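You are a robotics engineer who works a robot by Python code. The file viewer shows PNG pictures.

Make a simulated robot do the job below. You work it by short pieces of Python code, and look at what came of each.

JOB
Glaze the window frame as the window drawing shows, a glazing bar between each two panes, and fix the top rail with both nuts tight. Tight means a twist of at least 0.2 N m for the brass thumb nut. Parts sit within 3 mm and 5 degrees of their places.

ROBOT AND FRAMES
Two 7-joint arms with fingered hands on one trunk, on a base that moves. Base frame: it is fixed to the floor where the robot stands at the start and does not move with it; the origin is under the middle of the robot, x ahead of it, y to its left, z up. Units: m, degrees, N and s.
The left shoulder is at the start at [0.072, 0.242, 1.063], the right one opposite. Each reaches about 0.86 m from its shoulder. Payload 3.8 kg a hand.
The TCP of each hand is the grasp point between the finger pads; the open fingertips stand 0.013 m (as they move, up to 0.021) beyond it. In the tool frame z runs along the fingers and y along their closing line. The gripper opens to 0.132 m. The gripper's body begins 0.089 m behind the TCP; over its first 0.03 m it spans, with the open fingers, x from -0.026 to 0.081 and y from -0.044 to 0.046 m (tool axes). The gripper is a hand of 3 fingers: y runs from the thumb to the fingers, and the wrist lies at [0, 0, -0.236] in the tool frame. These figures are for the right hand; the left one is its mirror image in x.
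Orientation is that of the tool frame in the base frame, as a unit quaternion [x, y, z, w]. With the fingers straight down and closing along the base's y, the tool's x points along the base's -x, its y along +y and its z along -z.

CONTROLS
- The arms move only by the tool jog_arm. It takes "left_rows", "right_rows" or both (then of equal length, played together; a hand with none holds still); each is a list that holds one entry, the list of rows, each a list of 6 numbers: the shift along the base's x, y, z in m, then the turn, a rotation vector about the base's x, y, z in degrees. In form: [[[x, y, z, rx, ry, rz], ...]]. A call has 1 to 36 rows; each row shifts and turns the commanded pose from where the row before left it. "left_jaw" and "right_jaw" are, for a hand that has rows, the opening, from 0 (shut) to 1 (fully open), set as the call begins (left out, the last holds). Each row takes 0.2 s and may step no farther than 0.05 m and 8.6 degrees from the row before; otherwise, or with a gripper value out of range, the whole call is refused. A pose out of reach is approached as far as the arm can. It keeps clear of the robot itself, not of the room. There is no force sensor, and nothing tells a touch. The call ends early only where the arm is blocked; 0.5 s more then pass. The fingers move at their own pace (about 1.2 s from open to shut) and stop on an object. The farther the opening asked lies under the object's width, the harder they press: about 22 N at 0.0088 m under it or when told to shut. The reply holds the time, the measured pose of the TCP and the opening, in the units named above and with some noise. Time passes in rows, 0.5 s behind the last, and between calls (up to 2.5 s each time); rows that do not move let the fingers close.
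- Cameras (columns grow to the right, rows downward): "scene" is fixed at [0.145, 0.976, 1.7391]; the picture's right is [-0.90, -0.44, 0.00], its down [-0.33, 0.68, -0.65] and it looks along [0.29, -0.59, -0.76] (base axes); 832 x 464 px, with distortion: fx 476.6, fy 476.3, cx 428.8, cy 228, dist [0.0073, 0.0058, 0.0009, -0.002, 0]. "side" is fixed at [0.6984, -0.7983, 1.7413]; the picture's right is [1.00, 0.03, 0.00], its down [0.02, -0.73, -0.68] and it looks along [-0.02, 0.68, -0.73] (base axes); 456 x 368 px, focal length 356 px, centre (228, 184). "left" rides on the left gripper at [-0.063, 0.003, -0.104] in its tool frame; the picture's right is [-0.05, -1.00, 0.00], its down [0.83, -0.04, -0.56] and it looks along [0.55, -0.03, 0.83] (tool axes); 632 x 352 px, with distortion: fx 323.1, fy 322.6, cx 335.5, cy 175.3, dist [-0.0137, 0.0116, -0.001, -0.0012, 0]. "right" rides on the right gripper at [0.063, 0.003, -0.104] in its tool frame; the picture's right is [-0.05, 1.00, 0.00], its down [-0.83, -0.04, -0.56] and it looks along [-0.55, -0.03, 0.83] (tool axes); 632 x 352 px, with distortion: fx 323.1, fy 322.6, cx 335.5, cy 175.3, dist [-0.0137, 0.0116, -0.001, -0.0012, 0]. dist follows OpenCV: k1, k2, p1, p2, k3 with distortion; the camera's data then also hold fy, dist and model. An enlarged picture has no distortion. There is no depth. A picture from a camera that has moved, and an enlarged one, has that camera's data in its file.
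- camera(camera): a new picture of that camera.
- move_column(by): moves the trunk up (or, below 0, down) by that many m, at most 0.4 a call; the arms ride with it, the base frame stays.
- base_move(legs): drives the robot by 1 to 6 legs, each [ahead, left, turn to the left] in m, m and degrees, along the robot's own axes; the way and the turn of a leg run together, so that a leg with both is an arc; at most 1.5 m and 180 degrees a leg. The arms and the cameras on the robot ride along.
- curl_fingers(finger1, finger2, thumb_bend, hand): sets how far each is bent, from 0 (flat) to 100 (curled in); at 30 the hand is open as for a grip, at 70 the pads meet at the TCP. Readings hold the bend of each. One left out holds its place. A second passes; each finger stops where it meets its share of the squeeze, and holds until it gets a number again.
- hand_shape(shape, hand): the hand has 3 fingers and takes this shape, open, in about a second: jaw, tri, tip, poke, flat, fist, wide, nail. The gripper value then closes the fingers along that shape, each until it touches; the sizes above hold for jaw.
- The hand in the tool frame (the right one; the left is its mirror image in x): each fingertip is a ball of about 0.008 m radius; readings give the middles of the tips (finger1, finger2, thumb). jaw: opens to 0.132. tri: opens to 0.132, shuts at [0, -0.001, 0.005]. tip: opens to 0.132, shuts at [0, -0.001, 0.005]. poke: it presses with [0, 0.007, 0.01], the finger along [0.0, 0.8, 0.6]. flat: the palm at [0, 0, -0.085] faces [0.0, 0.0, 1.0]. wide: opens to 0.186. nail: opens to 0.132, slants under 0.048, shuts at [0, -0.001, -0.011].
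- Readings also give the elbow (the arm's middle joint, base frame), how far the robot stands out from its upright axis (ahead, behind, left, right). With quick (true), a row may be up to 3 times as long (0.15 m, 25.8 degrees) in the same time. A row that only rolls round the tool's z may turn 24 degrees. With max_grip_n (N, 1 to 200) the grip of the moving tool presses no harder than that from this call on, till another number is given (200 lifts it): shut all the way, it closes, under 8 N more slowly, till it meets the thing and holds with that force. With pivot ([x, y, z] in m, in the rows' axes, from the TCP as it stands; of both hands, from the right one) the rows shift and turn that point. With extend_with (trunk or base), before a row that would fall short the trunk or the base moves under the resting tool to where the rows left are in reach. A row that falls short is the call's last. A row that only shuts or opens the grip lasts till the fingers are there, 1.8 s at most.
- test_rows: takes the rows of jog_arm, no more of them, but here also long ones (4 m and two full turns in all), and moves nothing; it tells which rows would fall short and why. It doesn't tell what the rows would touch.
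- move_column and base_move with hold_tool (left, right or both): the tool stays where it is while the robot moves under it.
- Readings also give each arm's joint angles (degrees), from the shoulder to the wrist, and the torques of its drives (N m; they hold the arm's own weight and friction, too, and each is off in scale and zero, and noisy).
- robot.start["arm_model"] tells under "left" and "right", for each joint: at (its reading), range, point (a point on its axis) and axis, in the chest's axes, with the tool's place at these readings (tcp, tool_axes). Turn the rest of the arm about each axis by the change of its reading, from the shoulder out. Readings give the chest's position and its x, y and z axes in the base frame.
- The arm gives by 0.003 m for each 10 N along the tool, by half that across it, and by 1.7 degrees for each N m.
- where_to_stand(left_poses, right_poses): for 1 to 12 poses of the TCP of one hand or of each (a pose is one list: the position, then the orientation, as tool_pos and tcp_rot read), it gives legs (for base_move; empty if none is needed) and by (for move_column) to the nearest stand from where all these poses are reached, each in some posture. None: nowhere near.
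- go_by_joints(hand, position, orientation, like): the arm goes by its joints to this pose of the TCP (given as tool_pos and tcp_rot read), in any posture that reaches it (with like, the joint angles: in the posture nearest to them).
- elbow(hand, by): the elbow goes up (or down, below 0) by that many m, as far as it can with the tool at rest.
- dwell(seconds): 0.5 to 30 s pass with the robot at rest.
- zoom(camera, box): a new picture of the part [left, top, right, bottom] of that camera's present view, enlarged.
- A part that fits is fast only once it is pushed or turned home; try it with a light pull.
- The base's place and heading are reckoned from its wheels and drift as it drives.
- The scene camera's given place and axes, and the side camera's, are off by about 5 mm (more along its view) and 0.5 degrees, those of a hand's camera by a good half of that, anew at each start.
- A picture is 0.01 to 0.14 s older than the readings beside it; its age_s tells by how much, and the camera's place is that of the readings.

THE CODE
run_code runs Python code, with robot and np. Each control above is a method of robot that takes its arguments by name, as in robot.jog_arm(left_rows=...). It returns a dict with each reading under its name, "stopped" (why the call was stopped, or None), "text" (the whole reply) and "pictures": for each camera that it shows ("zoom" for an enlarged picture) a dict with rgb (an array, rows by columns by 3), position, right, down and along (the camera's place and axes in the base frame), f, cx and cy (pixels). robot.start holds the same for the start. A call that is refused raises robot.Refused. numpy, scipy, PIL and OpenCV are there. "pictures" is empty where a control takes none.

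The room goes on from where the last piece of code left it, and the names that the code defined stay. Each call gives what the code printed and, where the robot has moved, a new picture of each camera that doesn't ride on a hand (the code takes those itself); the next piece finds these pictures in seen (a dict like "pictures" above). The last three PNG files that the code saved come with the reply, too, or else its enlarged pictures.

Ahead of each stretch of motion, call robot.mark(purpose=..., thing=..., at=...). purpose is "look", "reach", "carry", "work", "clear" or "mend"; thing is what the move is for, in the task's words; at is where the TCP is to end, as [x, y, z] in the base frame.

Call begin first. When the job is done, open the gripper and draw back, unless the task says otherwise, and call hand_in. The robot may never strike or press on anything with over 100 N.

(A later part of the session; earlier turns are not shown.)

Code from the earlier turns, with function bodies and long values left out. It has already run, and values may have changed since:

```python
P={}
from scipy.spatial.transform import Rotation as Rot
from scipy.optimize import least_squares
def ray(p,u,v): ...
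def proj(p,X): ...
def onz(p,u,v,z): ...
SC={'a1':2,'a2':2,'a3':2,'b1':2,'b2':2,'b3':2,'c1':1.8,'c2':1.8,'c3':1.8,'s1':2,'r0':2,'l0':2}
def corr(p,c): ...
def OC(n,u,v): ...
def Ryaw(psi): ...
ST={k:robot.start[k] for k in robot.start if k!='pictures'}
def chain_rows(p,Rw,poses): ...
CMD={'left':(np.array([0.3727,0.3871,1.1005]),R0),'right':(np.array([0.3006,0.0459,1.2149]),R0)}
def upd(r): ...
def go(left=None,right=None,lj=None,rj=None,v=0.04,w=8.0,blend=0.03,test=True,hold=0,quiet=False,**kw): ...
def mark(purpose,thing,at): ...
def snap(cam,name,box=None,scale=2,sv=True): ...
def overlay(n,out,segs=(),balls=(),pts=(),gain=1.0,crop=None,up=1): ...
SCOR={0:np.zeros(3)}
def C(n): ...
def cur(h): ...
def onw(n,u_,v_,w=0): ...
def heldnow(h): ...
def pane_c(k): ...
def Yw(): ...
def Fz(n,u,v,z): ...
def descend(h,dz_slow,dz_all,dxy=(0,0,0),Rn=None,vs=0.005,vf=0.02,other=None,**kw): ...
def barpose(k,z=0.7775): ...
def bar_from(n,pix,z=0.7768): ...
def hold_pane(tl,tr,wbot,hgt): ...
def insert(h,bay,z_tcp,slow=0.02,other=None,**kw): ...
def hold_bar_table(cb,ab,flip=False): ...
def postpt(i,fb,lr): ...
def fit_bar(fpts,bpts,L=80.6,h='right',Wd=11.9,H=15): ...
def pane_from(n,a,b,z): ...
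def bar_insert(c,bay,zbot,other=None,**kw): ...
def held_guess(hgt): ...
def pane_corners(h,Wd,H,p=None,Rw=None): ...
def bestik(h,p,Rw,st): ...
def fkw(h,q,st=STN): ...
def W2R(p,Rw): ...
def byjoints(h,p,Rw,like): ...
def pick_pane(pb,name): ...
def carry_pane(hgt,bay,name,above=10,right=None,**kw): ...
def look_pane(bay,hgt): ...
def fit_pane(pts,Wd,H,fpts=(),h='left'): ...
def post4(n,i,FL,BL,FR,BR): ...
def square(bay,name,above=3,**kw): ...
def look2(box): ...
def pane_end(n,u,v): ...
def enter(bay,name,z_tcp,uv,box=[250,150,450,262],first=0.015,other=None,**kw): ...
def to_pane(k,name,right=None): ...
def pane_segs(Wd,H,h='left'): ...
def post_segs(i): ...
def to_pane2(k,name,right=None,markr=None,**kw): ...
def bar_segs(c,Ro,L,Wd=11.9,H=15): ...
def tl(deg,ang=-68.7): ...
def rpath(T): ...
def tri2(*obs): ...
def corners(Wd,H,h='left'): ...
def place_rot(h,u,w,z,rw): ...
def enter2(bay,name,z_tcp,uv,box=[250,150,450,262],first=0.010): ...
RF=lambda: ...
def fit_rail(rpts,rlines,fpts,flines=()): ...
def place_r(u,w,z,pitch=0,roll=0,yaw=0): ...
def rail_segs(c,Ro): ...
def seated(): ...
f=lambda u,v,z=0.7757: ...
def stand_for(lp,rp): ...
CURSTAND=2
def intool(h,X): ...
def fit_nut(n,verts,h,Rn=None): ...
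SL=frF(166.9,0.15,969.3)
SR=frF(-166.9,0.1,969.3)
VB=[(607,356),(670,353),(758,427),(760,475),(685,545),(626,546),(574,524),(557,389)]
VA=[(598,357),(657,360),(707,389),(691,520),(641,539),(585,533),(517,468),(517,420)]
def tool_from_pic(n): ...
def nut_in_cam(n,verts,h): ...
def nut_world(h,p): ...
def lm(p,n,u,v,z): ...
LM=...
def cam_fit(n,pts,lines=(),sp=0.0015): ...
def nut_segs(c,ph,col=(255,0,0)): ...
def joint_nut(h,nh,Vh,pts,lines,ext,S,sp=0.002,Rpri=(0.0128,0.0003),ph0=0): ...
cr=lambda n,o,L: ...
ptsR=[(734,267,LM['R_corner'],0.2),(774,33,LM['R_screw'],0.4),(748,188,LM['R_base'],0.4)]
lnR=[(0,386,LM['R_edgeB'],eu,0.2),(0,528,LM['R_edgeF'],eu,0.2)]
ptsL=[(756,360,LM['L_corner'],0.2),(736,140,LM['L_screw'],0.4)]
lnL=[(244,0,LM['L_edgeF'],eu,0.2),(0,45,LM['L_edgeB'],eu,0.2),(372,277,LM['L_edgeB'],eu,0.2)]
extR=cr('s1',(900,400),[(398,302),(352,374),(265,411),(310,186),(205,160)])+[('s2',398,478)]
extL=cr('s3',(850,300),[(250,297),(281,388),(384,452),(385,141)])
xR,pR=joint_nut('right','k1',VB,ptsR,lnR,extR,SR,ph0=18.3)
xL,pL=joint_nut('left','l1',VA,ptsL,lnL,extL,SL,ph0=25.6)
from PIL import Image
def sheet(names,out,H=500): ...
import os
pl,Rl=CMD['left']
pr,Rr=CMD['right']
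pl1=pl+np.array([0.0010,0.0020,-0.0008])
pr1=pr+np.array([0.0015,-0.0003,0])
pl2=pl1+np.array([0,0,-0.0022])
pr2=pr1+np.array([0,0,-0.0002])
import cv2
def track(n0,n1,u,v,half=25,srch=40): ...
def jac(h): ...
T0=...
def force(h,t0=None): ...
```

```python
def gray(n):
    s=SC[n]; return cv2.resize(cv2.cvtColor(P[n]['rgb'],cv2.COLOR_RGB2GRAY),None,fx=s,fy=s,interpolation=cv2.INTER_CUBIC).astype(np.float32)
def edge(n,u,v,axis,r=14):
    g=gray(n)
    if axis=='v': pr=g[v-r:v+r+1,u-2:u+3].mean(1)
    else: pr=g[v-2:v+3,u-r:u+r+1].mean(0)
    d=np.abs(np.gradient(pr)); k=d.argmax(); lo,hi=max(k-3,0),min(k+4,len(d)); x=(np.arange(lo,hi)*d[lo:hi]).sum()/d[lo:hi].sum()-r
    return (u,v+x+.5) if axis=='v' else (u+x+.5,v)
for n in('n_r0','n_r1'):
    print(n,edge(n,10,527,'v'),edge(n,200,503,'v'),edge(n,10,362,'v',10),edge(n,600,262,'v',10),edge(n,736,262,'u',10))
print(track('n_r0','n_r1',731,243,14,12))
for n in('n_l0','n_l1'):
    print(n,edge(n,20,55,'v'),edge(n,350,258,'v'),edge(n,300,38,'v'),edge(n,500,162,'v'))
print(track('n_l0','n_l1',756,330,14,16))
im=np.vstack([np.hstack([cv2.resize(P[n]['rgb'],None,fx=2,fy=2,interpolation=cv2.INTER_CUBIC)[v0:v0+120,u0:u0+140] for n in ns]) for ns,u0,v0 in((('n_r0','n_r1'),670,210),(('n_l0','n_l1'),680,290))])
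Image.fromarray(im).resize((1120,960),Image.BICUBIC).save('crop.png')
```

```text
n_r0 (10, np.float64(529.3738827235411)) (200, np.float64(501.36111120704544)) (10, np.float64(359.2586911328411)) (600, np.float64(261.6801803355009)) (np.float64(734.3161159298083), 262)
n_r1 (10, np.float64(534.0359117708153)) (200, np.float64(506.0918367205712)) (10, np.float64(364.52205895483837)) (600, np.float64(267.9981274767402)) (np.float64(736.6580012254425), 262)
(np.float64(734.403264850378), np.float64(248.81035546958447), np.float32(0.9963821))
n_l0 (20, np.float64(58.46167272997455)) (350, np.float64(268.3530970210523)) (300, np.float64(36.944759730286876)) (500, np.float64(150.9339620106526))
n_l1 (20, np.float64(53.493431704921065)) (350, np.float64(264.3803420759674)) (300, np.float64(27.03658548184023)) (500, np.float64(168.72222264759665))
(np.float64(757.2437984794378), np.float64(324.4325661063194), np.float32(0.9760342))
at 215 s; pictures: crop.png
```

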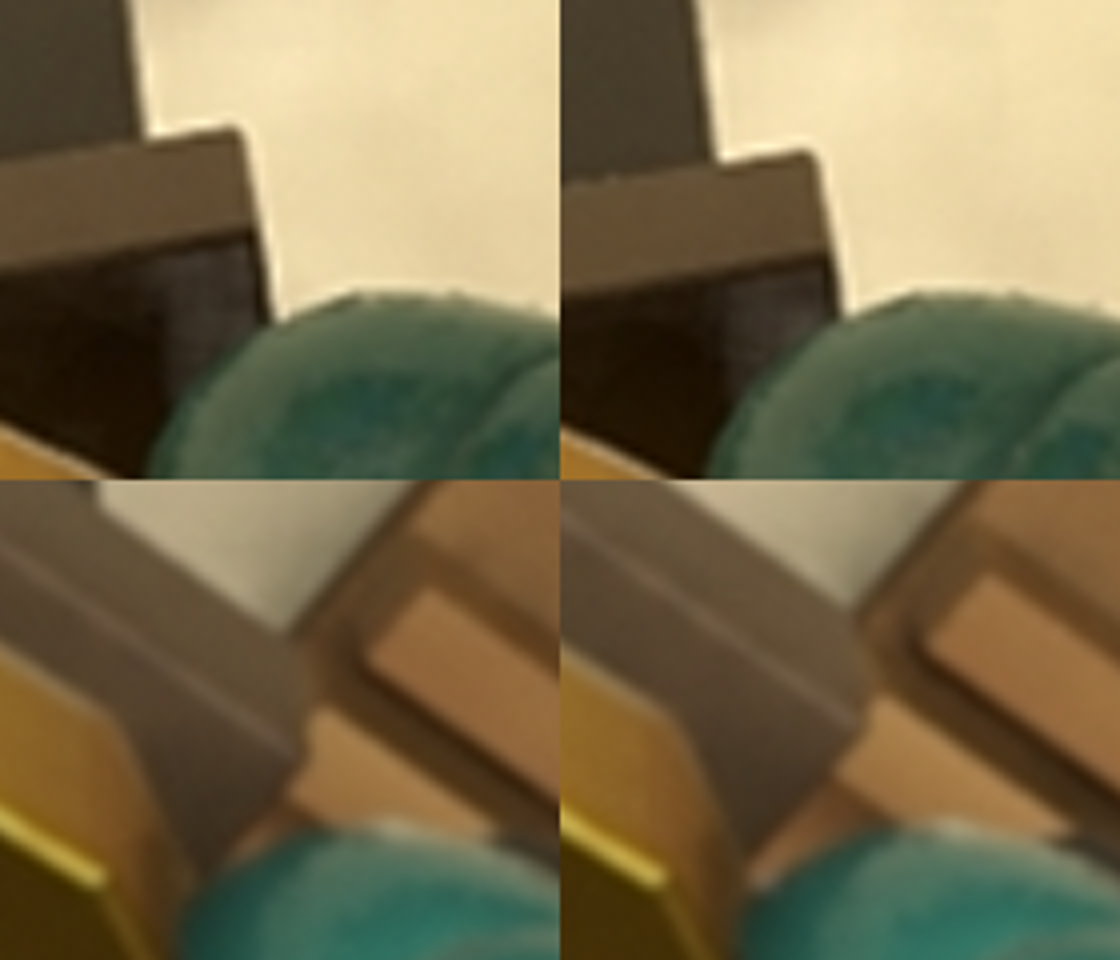

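```python
def relmove(n0,n1,x0,pts,S):
    """pts: (u0,v0,u1,v1,X,sig px); camera of n0 corrected with x0; returns shift of the nut top"""
    p0=corr(C(n0),x0[7:13]); N0=S+x0[:3]
    Rm=np.stack([p0['right'],p0['down'],p0['along']],1); nc=Rm.T@(N0-p0['position'])
    def cam(x):
        Ro=Rot.from_rotvec(x[3:]); q=dict(p0); R2=Ro.as_matrix()@Rm
        q['right'],q['down'],q['along']=R2.T; q['position']=N0+x[:3]-R2@nc; return q
    def res(x):
        q=cam(x); r=[]
        for du,dv,X,s in pts:
            d=(proj(q,X)[0]-proj(p0,X)[0])*SC[n0]
            if du is not None and dv is not None: r+=[(d[0]-du)/s,(d[1]-dv)/s]
            else:
                a=(proj(p0,X+ew_*0+EU*0.005)[0]-proj(p0,X)[0]); r.append((d[1]-d[0]*a[1]/a[0]-dv)/s)
        return np.r_[r,x[:3]/0.003,x[3:]/np.radians(0.2)]
    s=least_squares(res,np.zeros(6),x_scale=0.001); cov=np.linalg.inv(s.jac.T@s.jac)
    print('shift',(s.x[:3]*1000).round(2),'+-',(np.sqrt(np.diag(cov))[:3]*1000).round(2),'rot',np.degrees(s.x[3:]).round(2),'nut-stud',((x0[:3]+s.x[:3])*1000).round(2),'res',s.fun.round(1))
EU=np.array([-0.1507,0.9886,0]); ew_=np.zeros(3)
pR0=corr(C('n_r0'),xR[7:13]); pL0=corr(C('n_l0'),xL[7:13])
def onz_(p,n,u,v,z): return onz(*ray(p,u/SC[n],v/SC[n]),z)
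relmove('n_r0','n_r1',xR,[(3.4,5.8,LM['R_corner'],.4),(1.39,2.76,LM['R_screw'],.3),(1.38,2.48,LM['R_base'],.3),(None,4.66,onz_(pR0,'n_r0',10,529,.9613),.3),(None,4.73,onz_(pR0,'n_r0',200,501,.9613),.3),(None,5.26,onz_(pR0,'n_r0',10,359,.955),.3)],SR)
print(track('n_l0','n_l1',1040,15,12,14),track('n_l0','n_l1',900,190,20,14))
relmove('n_l0','n_l1',xL,[(0,-8,LM['L_corner'],1.),(-.27,-5.78,LM['L_screw'],.3),(None,-4.97,onz_(pL0,'n_l0',20,58,.9613),.4),(None,-3.97,onz_(pL0,'n_l0',350,268,.9613),.4),(None,-9.9,onz_(pL0,'n_l0',300,37,.9613),.6)],SL)
```

```text
Traceback (most recent call last):
  File "code189", line 21, in <module>
    relmove('n_r0','n_r1',xR,[(3.4,5.8,LM['R_corner'],.4),(1.39,2.76,LM['R_screw'],.3),(1.38,2.48,LM['R_base'],.3),(None,4.66,onz_(pR0,'n_r0',10,529,.9613),.3),(None,4.73,onz_(pR0,'n_r0',200,501,.9613),.3),(None,5.26,onz_(pR0,'n_r0',10,359,.955),.3)],SR)
                                                                                                                              ~~~~^^^^^^^^^^^^^^^^^^^^^^^^^
  File "code189", line 20, in onz_
    def onz_(p,n,u,v,z): return onz(*ray(p,u/SC[n],v/SC[n]),z)
                                ~~~^^^^^^^^^^^^^^^^^^^^^^^^^^^
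TypeError: onz() missing 1 required positional argument: 'z'
at 215 s; pictures: none, as the robot has not moved
```

```python
def onz_(p,n,u,v,z):
    o,d=ray(p,u/SC[n],v/SC[n]); return o+d*(z-o[2])/d[2]
relmove('n_r0','n_r1',xR,[(3.4,5.8,LM['R_corner'],.4),(1.39,2.76,LM['R_screw'],.3),(1.38,2.48,LM['R_base'],.3),(None,4.66,onz_(pR0,'n_r0',10,529,.9613),.3),(None,4.73,onz_(pR0,'n_r0',200,501,.9613),.3),(None,5.26,onz_(pR0,'n_r0',10,359,.955),.3)],SR)
print(track('n_l0','n_l1',1040,15,12,14),track('n_l0','n_l1',900,190,20,14))
relmove('n_l0','n_l1',xL,[(0,-8,LM['L_corner'],1.),(-.27,-5.78,LM['L_screw'],.3),(None,-4.97,onz_(pL0,'n_l0',20,58,.9613),.4),(None,-3.97,onz_(pL0,'n_l0',350,268,.9613),.4),(None,-9.9,onz_(pL0,'n_l0',300,37,.9613),.6)],SL)
```

```text
shift [ 0.71  0.43 -0.09] +- [0.12 0.06 0.25] rot [-0.    0.01  0.04] nut-stud [-0.96  0.72 15.1 ] res [-0.  -0.1  0.2  0.  -0.2 -0.1 -0.2  0.2  0.1  0.2  0.1 -0.  -0.   0.   0.2]
(np.float64(1044.2417372763157), np.float64(6.296537458896637), np.float32(0.97628486)) (np.float64(901.1670922338963), np.float64(185.07855585217476), np.float32(0.9950025))
shift [ 1.48  2.01 -2.72] +- [0.15 0.24 0.38] rot [-0.02  0.01  0.05] nut-stud [ 0.49  0.01 15.6 ] res [-0.1  0.2 -0.   0.   0.1 -0.3  0.1  0.5  0.7 -0.9 -0.1  0.   0.2]
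at 215 s; pictures: none, as the robot has not moved
```

```python
pl,Rl=CMD['left']; pr,Rr=CMD['right']
pl1=pl+np.array([-0.0003,0,-0.0005]); pr1=pr+np.array([0.0008,-0.0007,0])
pl2=pl1+np.array([0,0,-0.0033]); pr2=pr1+np.array([0,0,-0.0033])
mark('carry','brass thumb nuts',pr2)
r=go(left=[(pl1,Rl),(pl2,Rl)],right=[(pr1,Rr),(pr2,Rr)],v=0.0012,blend=0.0,hold=1)
for h in('left','right'): print(h,ST[h+'_joint torques'],force(h))
snap('right','n_r2',[200,20,460,230],2)
snap('left','n_l2',[200,20,460,230],2)
a=snap('scene','n_sl2',[395,178,430,213],1,sv=False)
b=snap('scene','n_sr2',[440,93,475,128],1,sv=False)
c=snap('side','n_dr2',[172,152,200,180],1,sv=False)
sheet(['n_sl2','n_sr2','n_dr2'],'sheet.png')
```

```text
left pos [0.5048 0.3168 0.9843] err mm [-0.4 -0.6  0.9] yaw -137.9 roterr [-0.03 -0.25  0.07] open 0.0162 q [128.  86. -84. 107. -70.  93. 160.] elb [0.22 0.43 1.19]
right pos [ 0.5563 -0.014   0.9836] err mm [0.4 1.3 0.9] yaw -178.2 roterr [-0.   -0.   -0.18] open 0.0144 q [ 121.   52.  -62.  114.  108. -100. -158.] elb [ 0.64 -0.28  1.16]
t 216.2 stopped None chest [0.1949, -0.0995, 1.0753]
left [10.48, 2.89, 5.13, -0.9, 0.04, 0.33, -0.22] [-1.7  0.9 -2.6]
right [11.42, 2.65, 5.45, -1.74, -0.27, -0.63, 0.02] [ 1.9 -1.3 -1.9]
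at 216 s; pictures: scene, side, n_r2.png, n_l2.png
```

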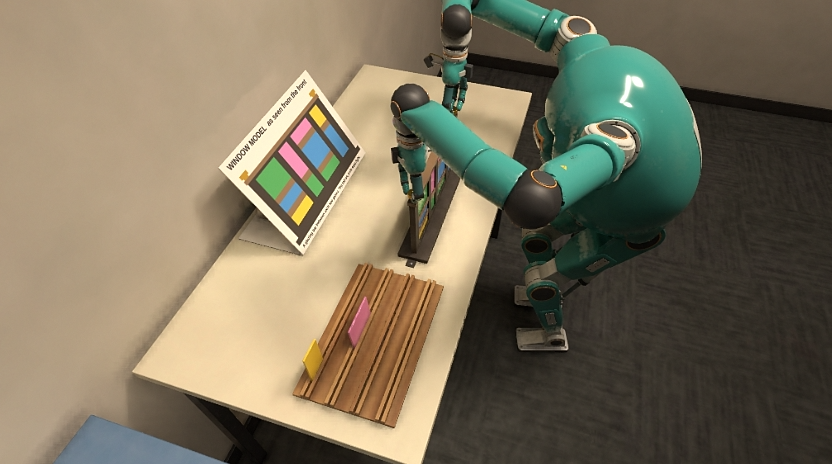

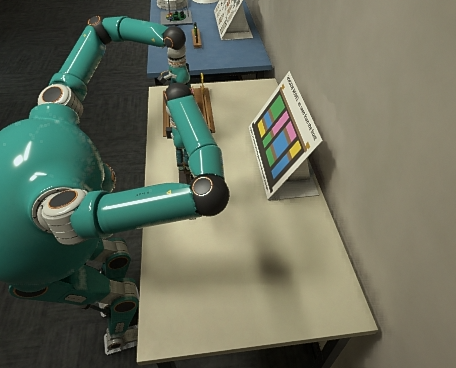

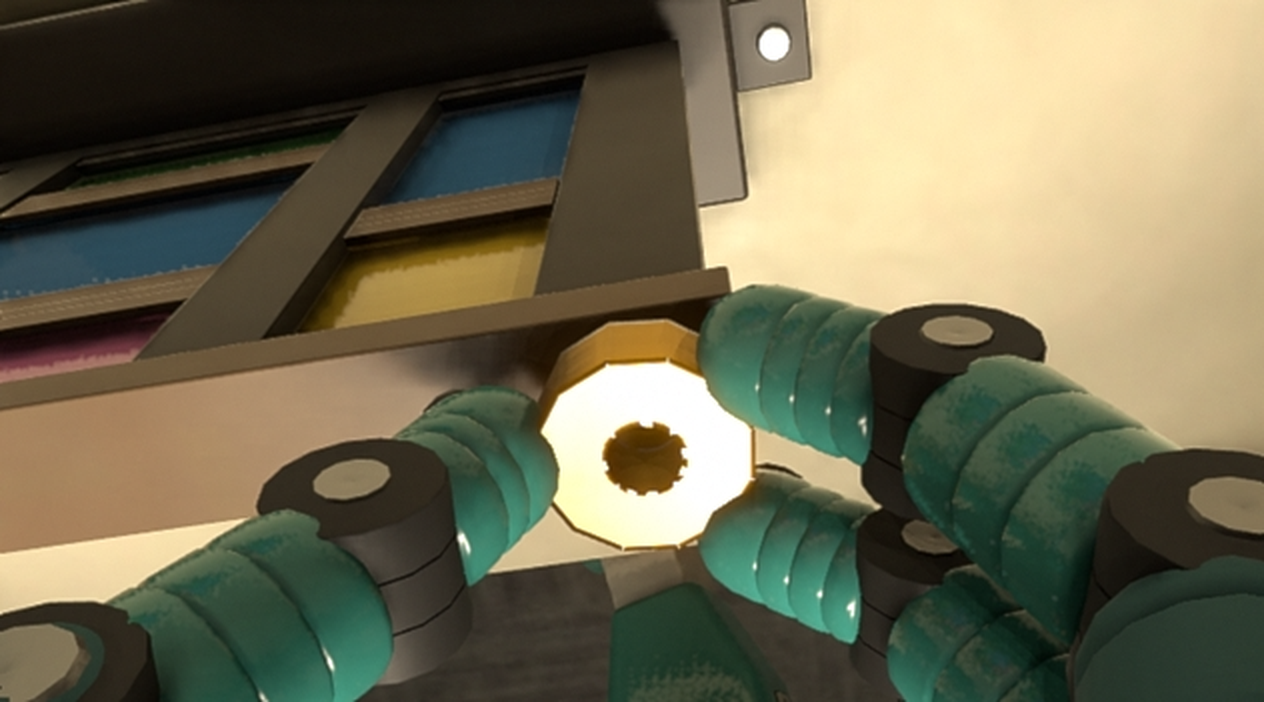

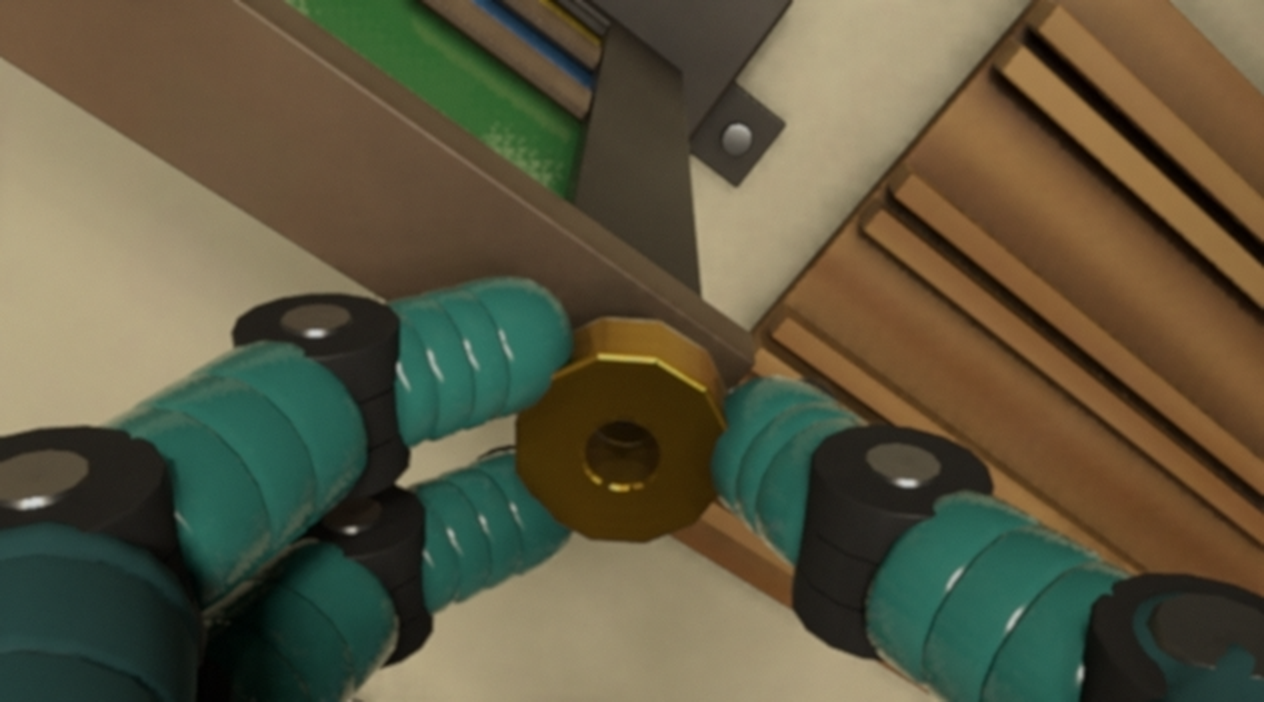

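```python
def dtr(a,b,u,v,h=20,s=30):
    u1,v1,m=track(a,b,u,v,h,s); print('  trk',(u,v),round(u1-u,1),round(v1-v,1),round(float(m),3)); return u1-u,v1-v
def dedge(a,b,u,v,dv,r=10):
    d=edge(b,u,v+dv,'v',r)[1]-edge(a,u,v,'v',r)[1]; print('  edge',(u,v),round(d,1)); return d
a,b='n_r0','n_r2'
relmove(a,b,xR,[(*dtr(a,b,731,243,12,30),LM['R_corner'],.6),(*dtr(a,b,774,33),LM['R_screw'],.3),(*dtr(a,b,748,188),LM['R_base'],.3),(None,dedge(a,b,10,529,20),onz_(pR0,a,10,529,.9613),.3),(None,dedge(a,b,200,501,20),onz_(pR0,a,200,501,.9613),.3),(None,dedge(a,b,10,359,22),onz_(pR0,a,10,359,.955),.3)],SR)
dtr(a,b,649,456,50,12); dtr(a,b,640,335,22,12); dtr(a,b,650,540,22,12)
a,b='n_l0','n_l2'
relmove(a,b,xL,[(-2,2,LM['L_corner'],1.5),(*dtr(a,b,736,140),LM['L_screw'],.3),(None,dedge(a,b,20,58,10),onz_(pL0,a,20,58,.9613),.4),(None,dedge(a,b,300,235,10),onz_(pL0,a,300,235,.9613),.4),(None,dedge(a,b,300,37,4,7),onz_(pL0,a,300,37,.9613),.6)],SL)
dtr(a,b,622,453,45,12); dtr(a,b,630,340,22,12)
```

```text
trk (731, 243) -3.4 24.5 0.992
  trk (774, 33) -0.8 10.1 0.993
  trk (748, 188) -1.1 10.5 0.991
  edge (10, 529) 22.9
  edge (200, 501) 23.4
  edge (10, 359) 22.0
shift [ 1.81 -0.56 -3.46] +- [0.13 0.08 0.24] rot [ 0.02 -0.05 -0.04] nut-stud [ 0.15 -0.27 11.74] res [ 0.1  0.3 -0.4  0.1  0.4 -0.2  0.2 -0.3 -0.1  0.6 -0.2 -1.2  0.1 -0.3 -0.2]
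  trk (649, 456) -3.4 3.4 0.988
  trk (640, 335) -2.6 3.0 0.974
  trk (650, 540) 4.3 2.4 0.987
  trk (736, 140) 0.3 -2.1 0.997
  edge (20, 58) 11.4
  edge (300, 235) 11.0
  edge (300, 37) 6.1
shift [ 0.52  1.75 -4.39] +- [0.16 0.3  0.39] rot [-0.07 -0.14 -0.  ] nut-stud [-0.47 -0.25 13.94] res [-0.5  0.9 -0.1  0.   0.5 -0.7 -0.2  0.2  0.6 -1.5 -0.4 -0.7 -0. ]
  trk (622, 453) -0.4 1.7 0.965
  trk (630, 340) 4.8 0.9 0.981
at 216 s; pictures: none, as the robot has not moved
```

View /workdir/runs/start0/sheet.png

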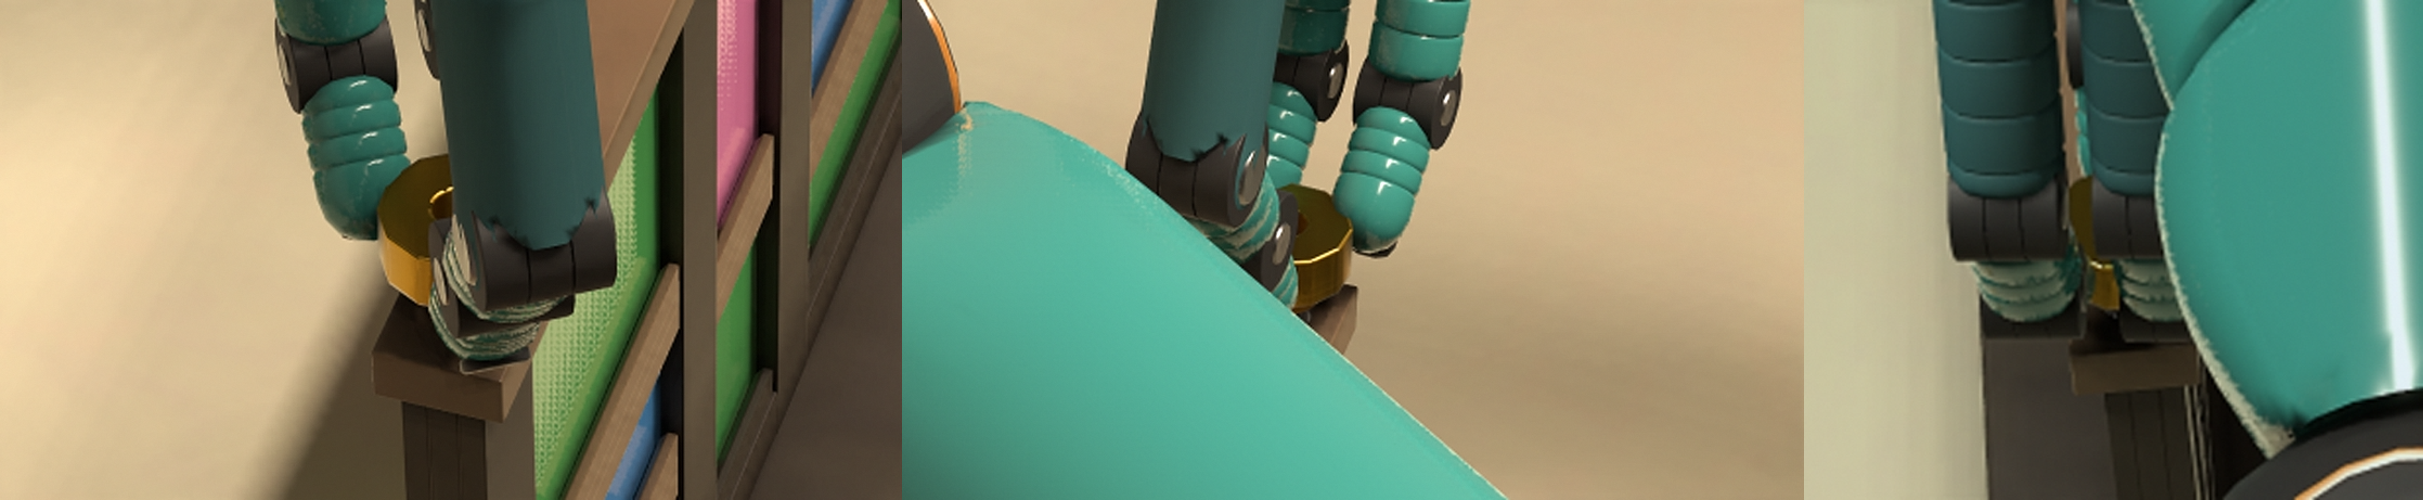

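```python
ECC={'left':np.array([-0.0004,0.0016,0]),'right':np.array([0.0002,0.0003,0])}
YAW={'left':222.,'right':182.}
AX={h:CMD[h][0]+CMD[h][1].apply(ECC[h]) for h in YAW}
print(AX,SL,SR)
def raw(poses,**kw):
    """poses: {hand:[(p,R)...]} one per row, equal length"""
    s=SCOR[CURSTAND]; Rz=Rot.from_rotvec([0,0,s[2]]); a={}
    for h,ps in poses.items():
        rows=np.array(chain_rows(*CMD[h],ps)); rows=np.c_[Rz.inv().apply(rows[:,:3]),Rz.inv().apply(rows[:,3:])]
        rows[np.abs(rows)<1e-9]=0
        a[h+'_rows']=[rows.tolist()]
    t=robot.test_rows(**a)
    if kw.pop('show',False): print(t['text'][:400])
    r=robot.jog_arm(**a,**kw); upd(r)
    for h,ps in poses.items(): CMD[h]=(np.array(ps[-1][0]),ps[-1][1])
    for h in poses:
        p,Rw=cur(h); print(h,'pos',p.round(4),'err',((p-CMD[h][0])*1000).round(1),'roterr',np.degrees((Rw*CMD[h][1].inv()).as_rotvec()).round(2),'open',ST[h+'_opening'],'q7',ST[h+'_joint angles'][6],'tq',ST[h+'_joint torques'],'F',force(h))
    print('t',ST['time'],'stopped',r['stopped']); return r
def stroke(h,deg,n,dz,dxy=(0,0),nlead=None):
    ps=[]; A0=AX[h].copy(); y0=YAW[h]; nl=nlead or n
    for i in range(1,n+1):
        f=i/n; g=min(1,i/nl); Rw=Ryaw(y0-deg*f); A=A0+np.array([dxy[0]*min(1,i/3),dxy[1]*min(1,i/3),dz*g]); ps.append((A-Rw.apply(ECC[h]),Rw))
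    AX[h]=A; YAW[h]=y0-deg; return ps
print(SCOR[CURSTAND],(Ryaw(222)*CMD['left'][1].inv()).magnitude(),(Ryaw(182)*CMD['right'][1].inv()).magnitude())
ps={'left':stroke('left',90,12,-0.0020,(0.0006,-0.0003),6),'right':stroke('right',90,12,-0.0008,(-0.0004,0.0003),6)}
mark('work','brass thumb nuts',ps['right'][-1][0])
r=raw(ps,show=True)
snap('right','n_r3',[200,20,460,230],2)
snap('left','n_l3',[200,20,460,230],2)
a=snap('scene','n_sl3',[395,178,430,213],1,sv=False)
b=snap('scene','n_sr3',[440,93,475,128],1,sv=False)
c=snap('side','n_dr3',[172,152,200,180],1,sv=False)
sheet(['n_sl3','n_sr3','n_dr3'],'sheet.png')
```

```text
{'left': array([0.5059, 0.3159, 0.9834]), 'right': array([ 0.5561, -0.0155,  0.9827])} [0.5052 0.3154 0.9693] [ 0.5555 -0.0146  0.9693]
[ 0.006  -0.003  -0.0022] 1.1102230246251563e-16 3.469446951953614e-17
every row is in reach
left fingertips at the last pose, as now bent (base frame): [[0.482, 0.318, 0.976], [0.499, 0.301, 0.976], [0.514, 0.331, 0.977]]
right fingertips at the last pose, as now bent (base frame): [[0.536, -0.023, 0.978], [0.535, 0.001, 0.978], [0.567, -0.01, 0.979]]
left pos [0.5092 0.3158 0.9817] err [ 1.2 -0.7  0.3] roterr [-0.06  0.15  0.08] open 0.0172 q7 70.3 tq [10.32, 3.86, 5.56, -0.91, -0.22, -0.01, -0.26] F [-0.3  1.6 -2.5]
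right pos [ 0.5567 -0.0141  0.9831] err [0.7 0.9 1.2] roterr [-0.08 -0.08 -0.18] open 0.0151 q7 -70.5 tq [12.23, 0.97, 6.17, -1.42, 0.86, -0.14, -0.04] F [-3.2 -1.   0.1]
t 219.0 stopped None
at 219 s; pictures: scene, side, n_r3.png, n_l3.png
```

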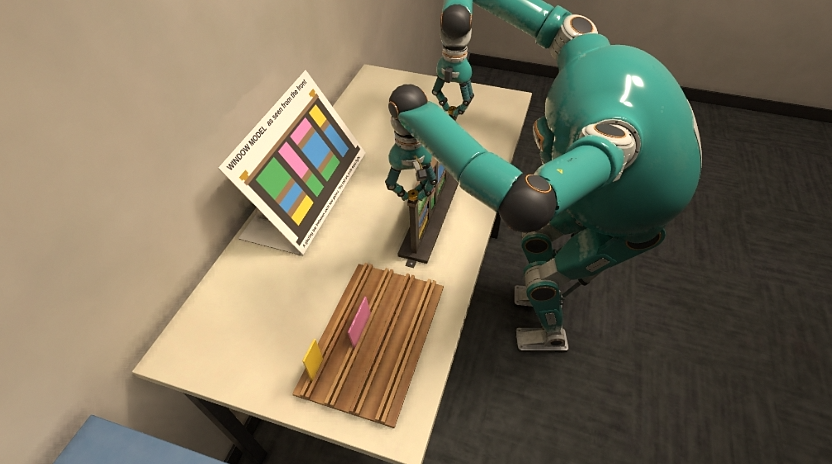

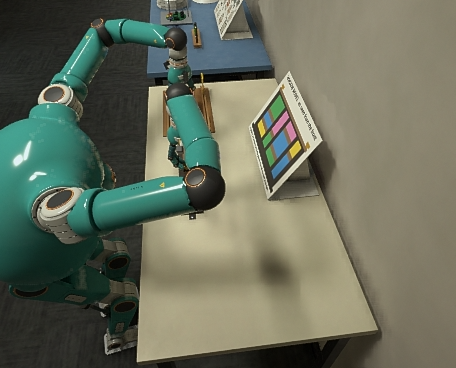

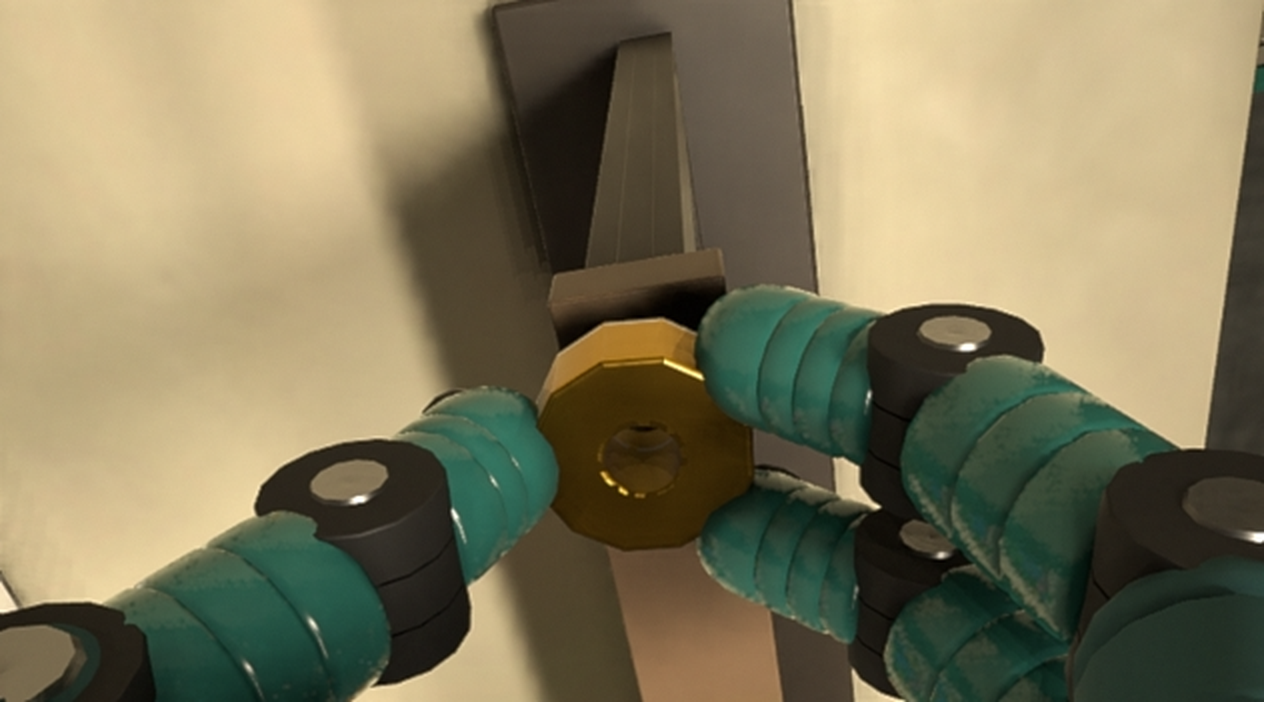

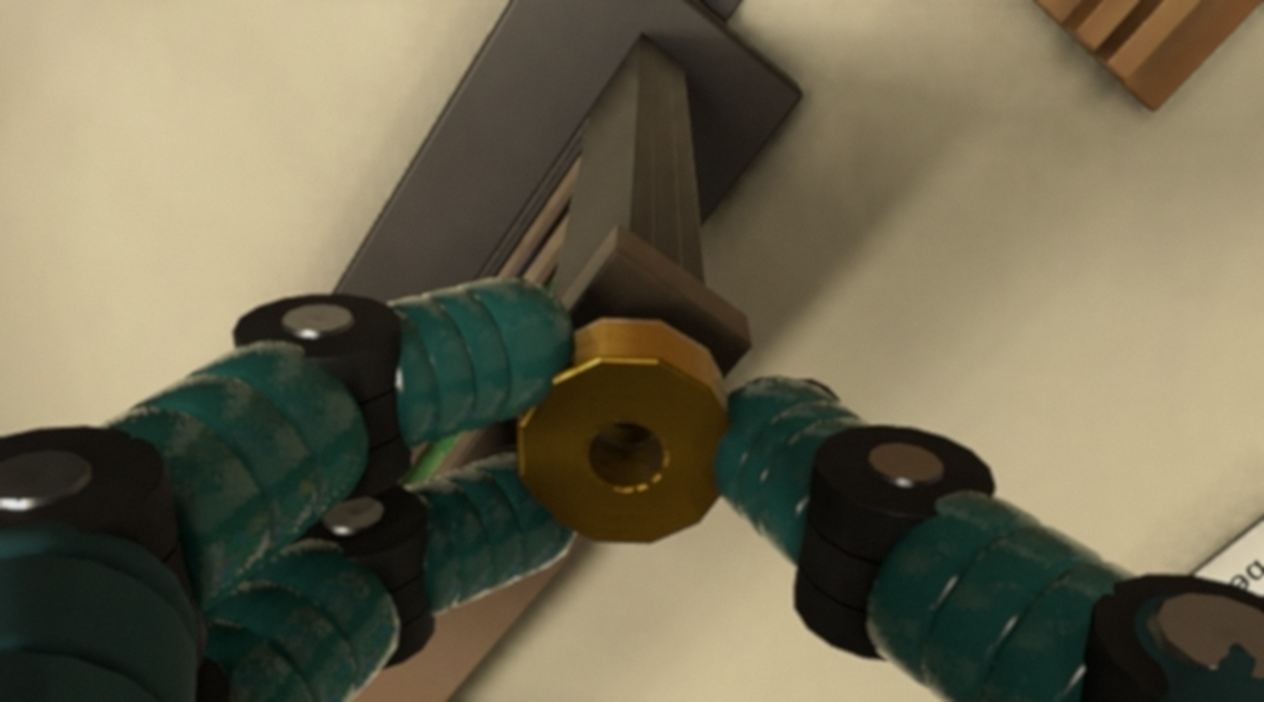

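View /workdir/runs/start0/sheet.png

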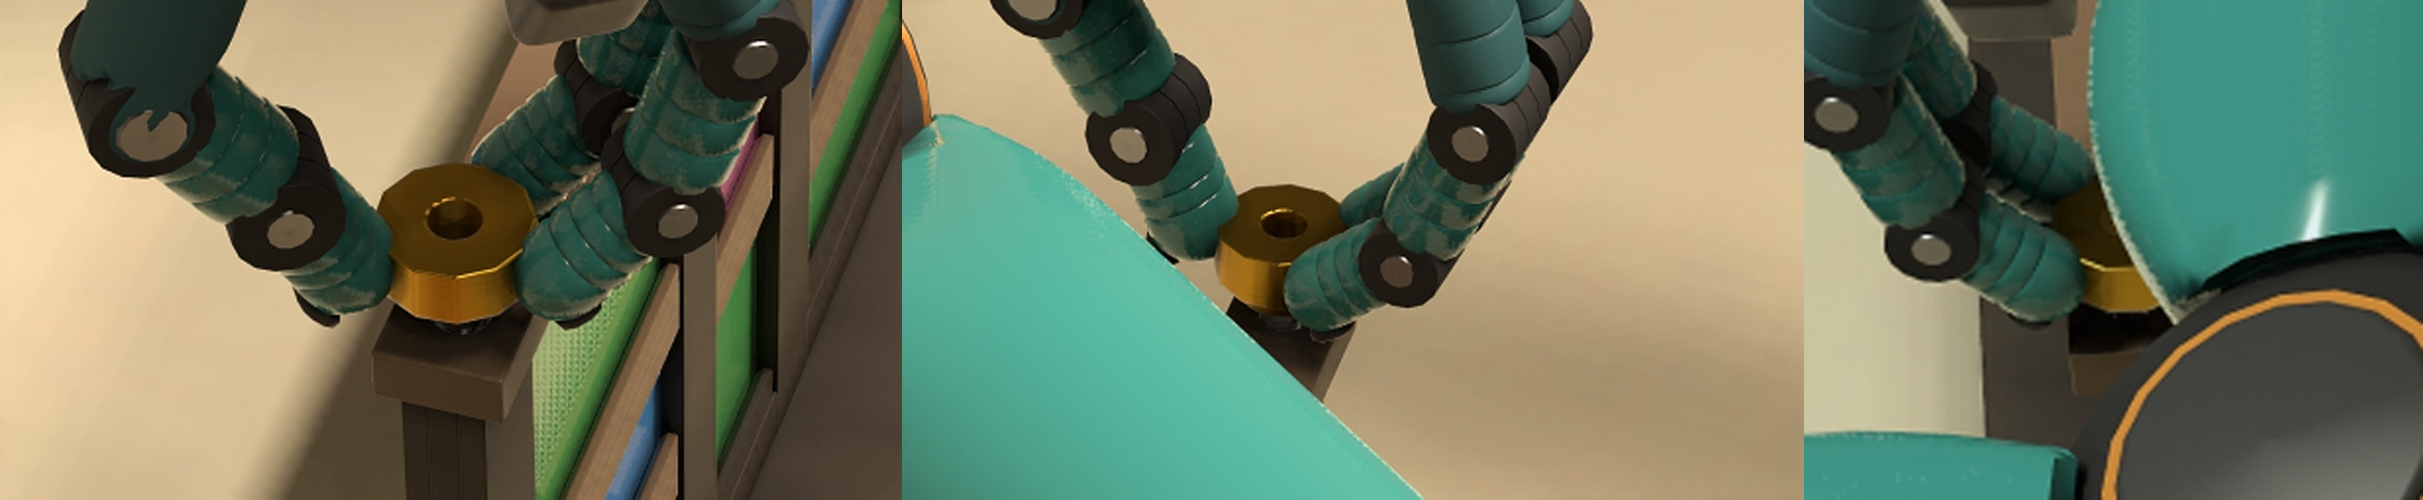

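```python
def zon(n,u,v,S):
    o,d=OC(n,u,v); k=((S-o)[:2]@d[:2])/(d[:2]@d[:2]); X=o+k*d; return X[2],((X-S)[:2]*1000).round(2)
print(P['n_sl3']['rgb'].shape)
for n,S,ph in(('n_sl3',SL,0),('n_sr3',SR,0)):
    k=P[n]['rgb'].shape[0]/500
    u,v=(454,218) if n=='n_sl3' else (1284-902,223)
    print(n,zon(n,u*k,v*k,S))
overlay('n_sl3','o1.png',nut_segs(np.r_[SL[:2],0.981],np.degrees(xL[5])),gain=1.3,crop=(500,200,1300,800),up=2)
overlay('n_sr3','o2.png',nut_segs(np.r_[SR[:2],0.981],np.degrees(xR[5])),gain=1.3,crop=(400,200,1200,800),up=2)
```

```text
(461, 832, 3)
Traceback (most recent call last):
  File "code194", line 7, in <module>
    print(n,zon(n,u*k,v*k,S))
            ~~~^^^^^^^^^^^^^
  File "code194", line 2, in zon
    o,d=OC(n,u,v); k=((S-o)[:2]@d[:2])/(d[:2]@d[:2]); X=o+k*d; return X[2],((X-S)[:2]*1000).round(2)
    ^^^
ValueError: too many values to unpack (expected 2)
at 219 s; pictures: none, as the robot has not moved
```

```python
def zon(n,u,v,S):
    o,d=ray(C(n),u/SC[n],v/SC[n]); k=((S-o)[:2]@d[:2])/(d[:2]@d[:2]); X=o+k*d; return X[2].round(5),((X-S)[:2]*1000).round(2)
for n,S,ph in(('n_sl3',SL,0),('n_sr3',SR,0)):
    k=P[n]['rgb'].shape[0]/500
    u,v=(454,218) if n=='n_sl3' else (1284-902,223)
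    print(n,zon(n,u*k,v*k,S))
overlay('n_sl3','o1.png',nut_segs(np.r_[SL[:2],0.981],np.degrees(xL[5])),gain=1.3,crop=(750,300,1750,1100),up=3)
overlay('n_sr3','o2.png',nut_segs(np.r_[SR[:2],0.981],np.degrees(xR[5])),gain=1.3,crop=(560,300,1560,1100),up=3)
```

```text
n_sl3 (np.float64(0.98141), array([0.08, 0.04]))
n_sr3 (np.float64(0.98158), array([-0., -0.]))
at 219 s; pictures: o1.png, o2.png
```

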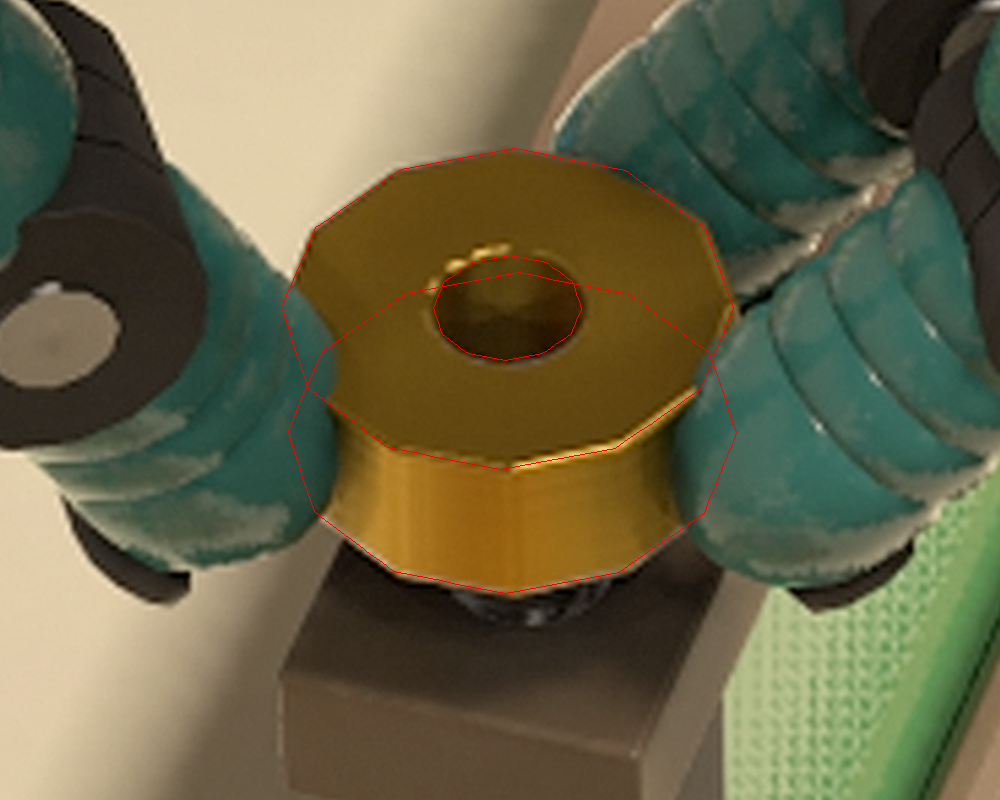

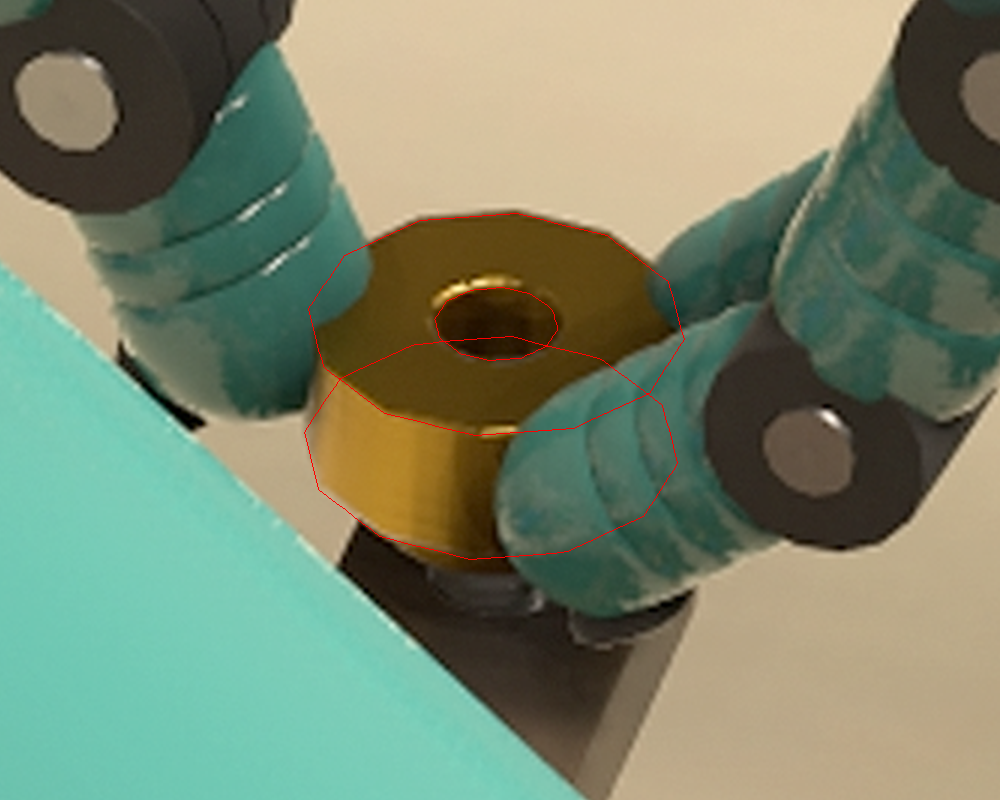

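```python
ECC={'left':np.array([-0.0006,0.0013,0]),'right':np.array([0.0009,0.0009,0])}
ps={'left':stroke('left',225,27,-0.0009,(0.0,-0.0002)),'right':stroke('right',225,27,-0.0013,(0.0005,-0.0004))}
mark('work','brass thumb nuts',ps['right'][-1][0])
r=raw(ps,show=True)
def looks(k,hand=True):
    if hand:
        snap('right','n_r%s'%k,[200,20,460,230],2); snap('left','n_l%s'%k,[200,20,460,230],2)
    snap('scene','n_sl%s'%k,[395,178,430,213],1,sv=False); snap('scene','n_sr%s'%k,[440,93,475,128],1,sv=False); snap('side','n_dr%s'%k,[172,152,200,180],1,sv=False)
    ims=[Image.fromarray(P[n%k]['rgb']).crop(b).resize((720,720),Image.BICUBIC) for n,b in(('n_sl%s',(300,120,540,360)),('n_sr%s',(232,120,472,360)))]
    o=Image.new('RGB',(1440,720)); o.paste(ims[0],(0,0)); o.paste(ims[1],(720,0)); o.save('pair.png')
looks(4)
```

```text
every row is in reach
left fingertips at the last pose, as now bent (base frame): [[0.515, 0.307, 0.976], [0.515, 0.331, 0.976], [0.483, 0.321, 0.977]]
right fingertips at the last pose, as now bent (base frame): [[0.569, -0.013, 0.978], [0.551, -0.029, 0.979], [0.537, 0.0, 0.979]]
left pos [0.5061 0.317  0.9808] err [0.8 0.9 0.3] roterr [0.17 0.16 0.2 ] open 0.0167 q7 -153.1 tq [12.8, 4.52, 6.59, -1.0, -0.08, -0.08, -0.21] F [-0.5  1.2  2.7]
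right pos [ 0.5553 -0.0149  0.9842] err [0.4 0.8 3.6] roterr [-0.05  0.11 -0.2 ] open 0.0148 q7 144.2 tq [10.79, 0.97, 5.34, -3.09, 0.24, -0.45, -0.03] F [ 0.1 -0.6 -2.4]
t 224.9 stopped None
at 225 s; pictures: scene, side, n_r4.png, n_l4.png, pair.png
```

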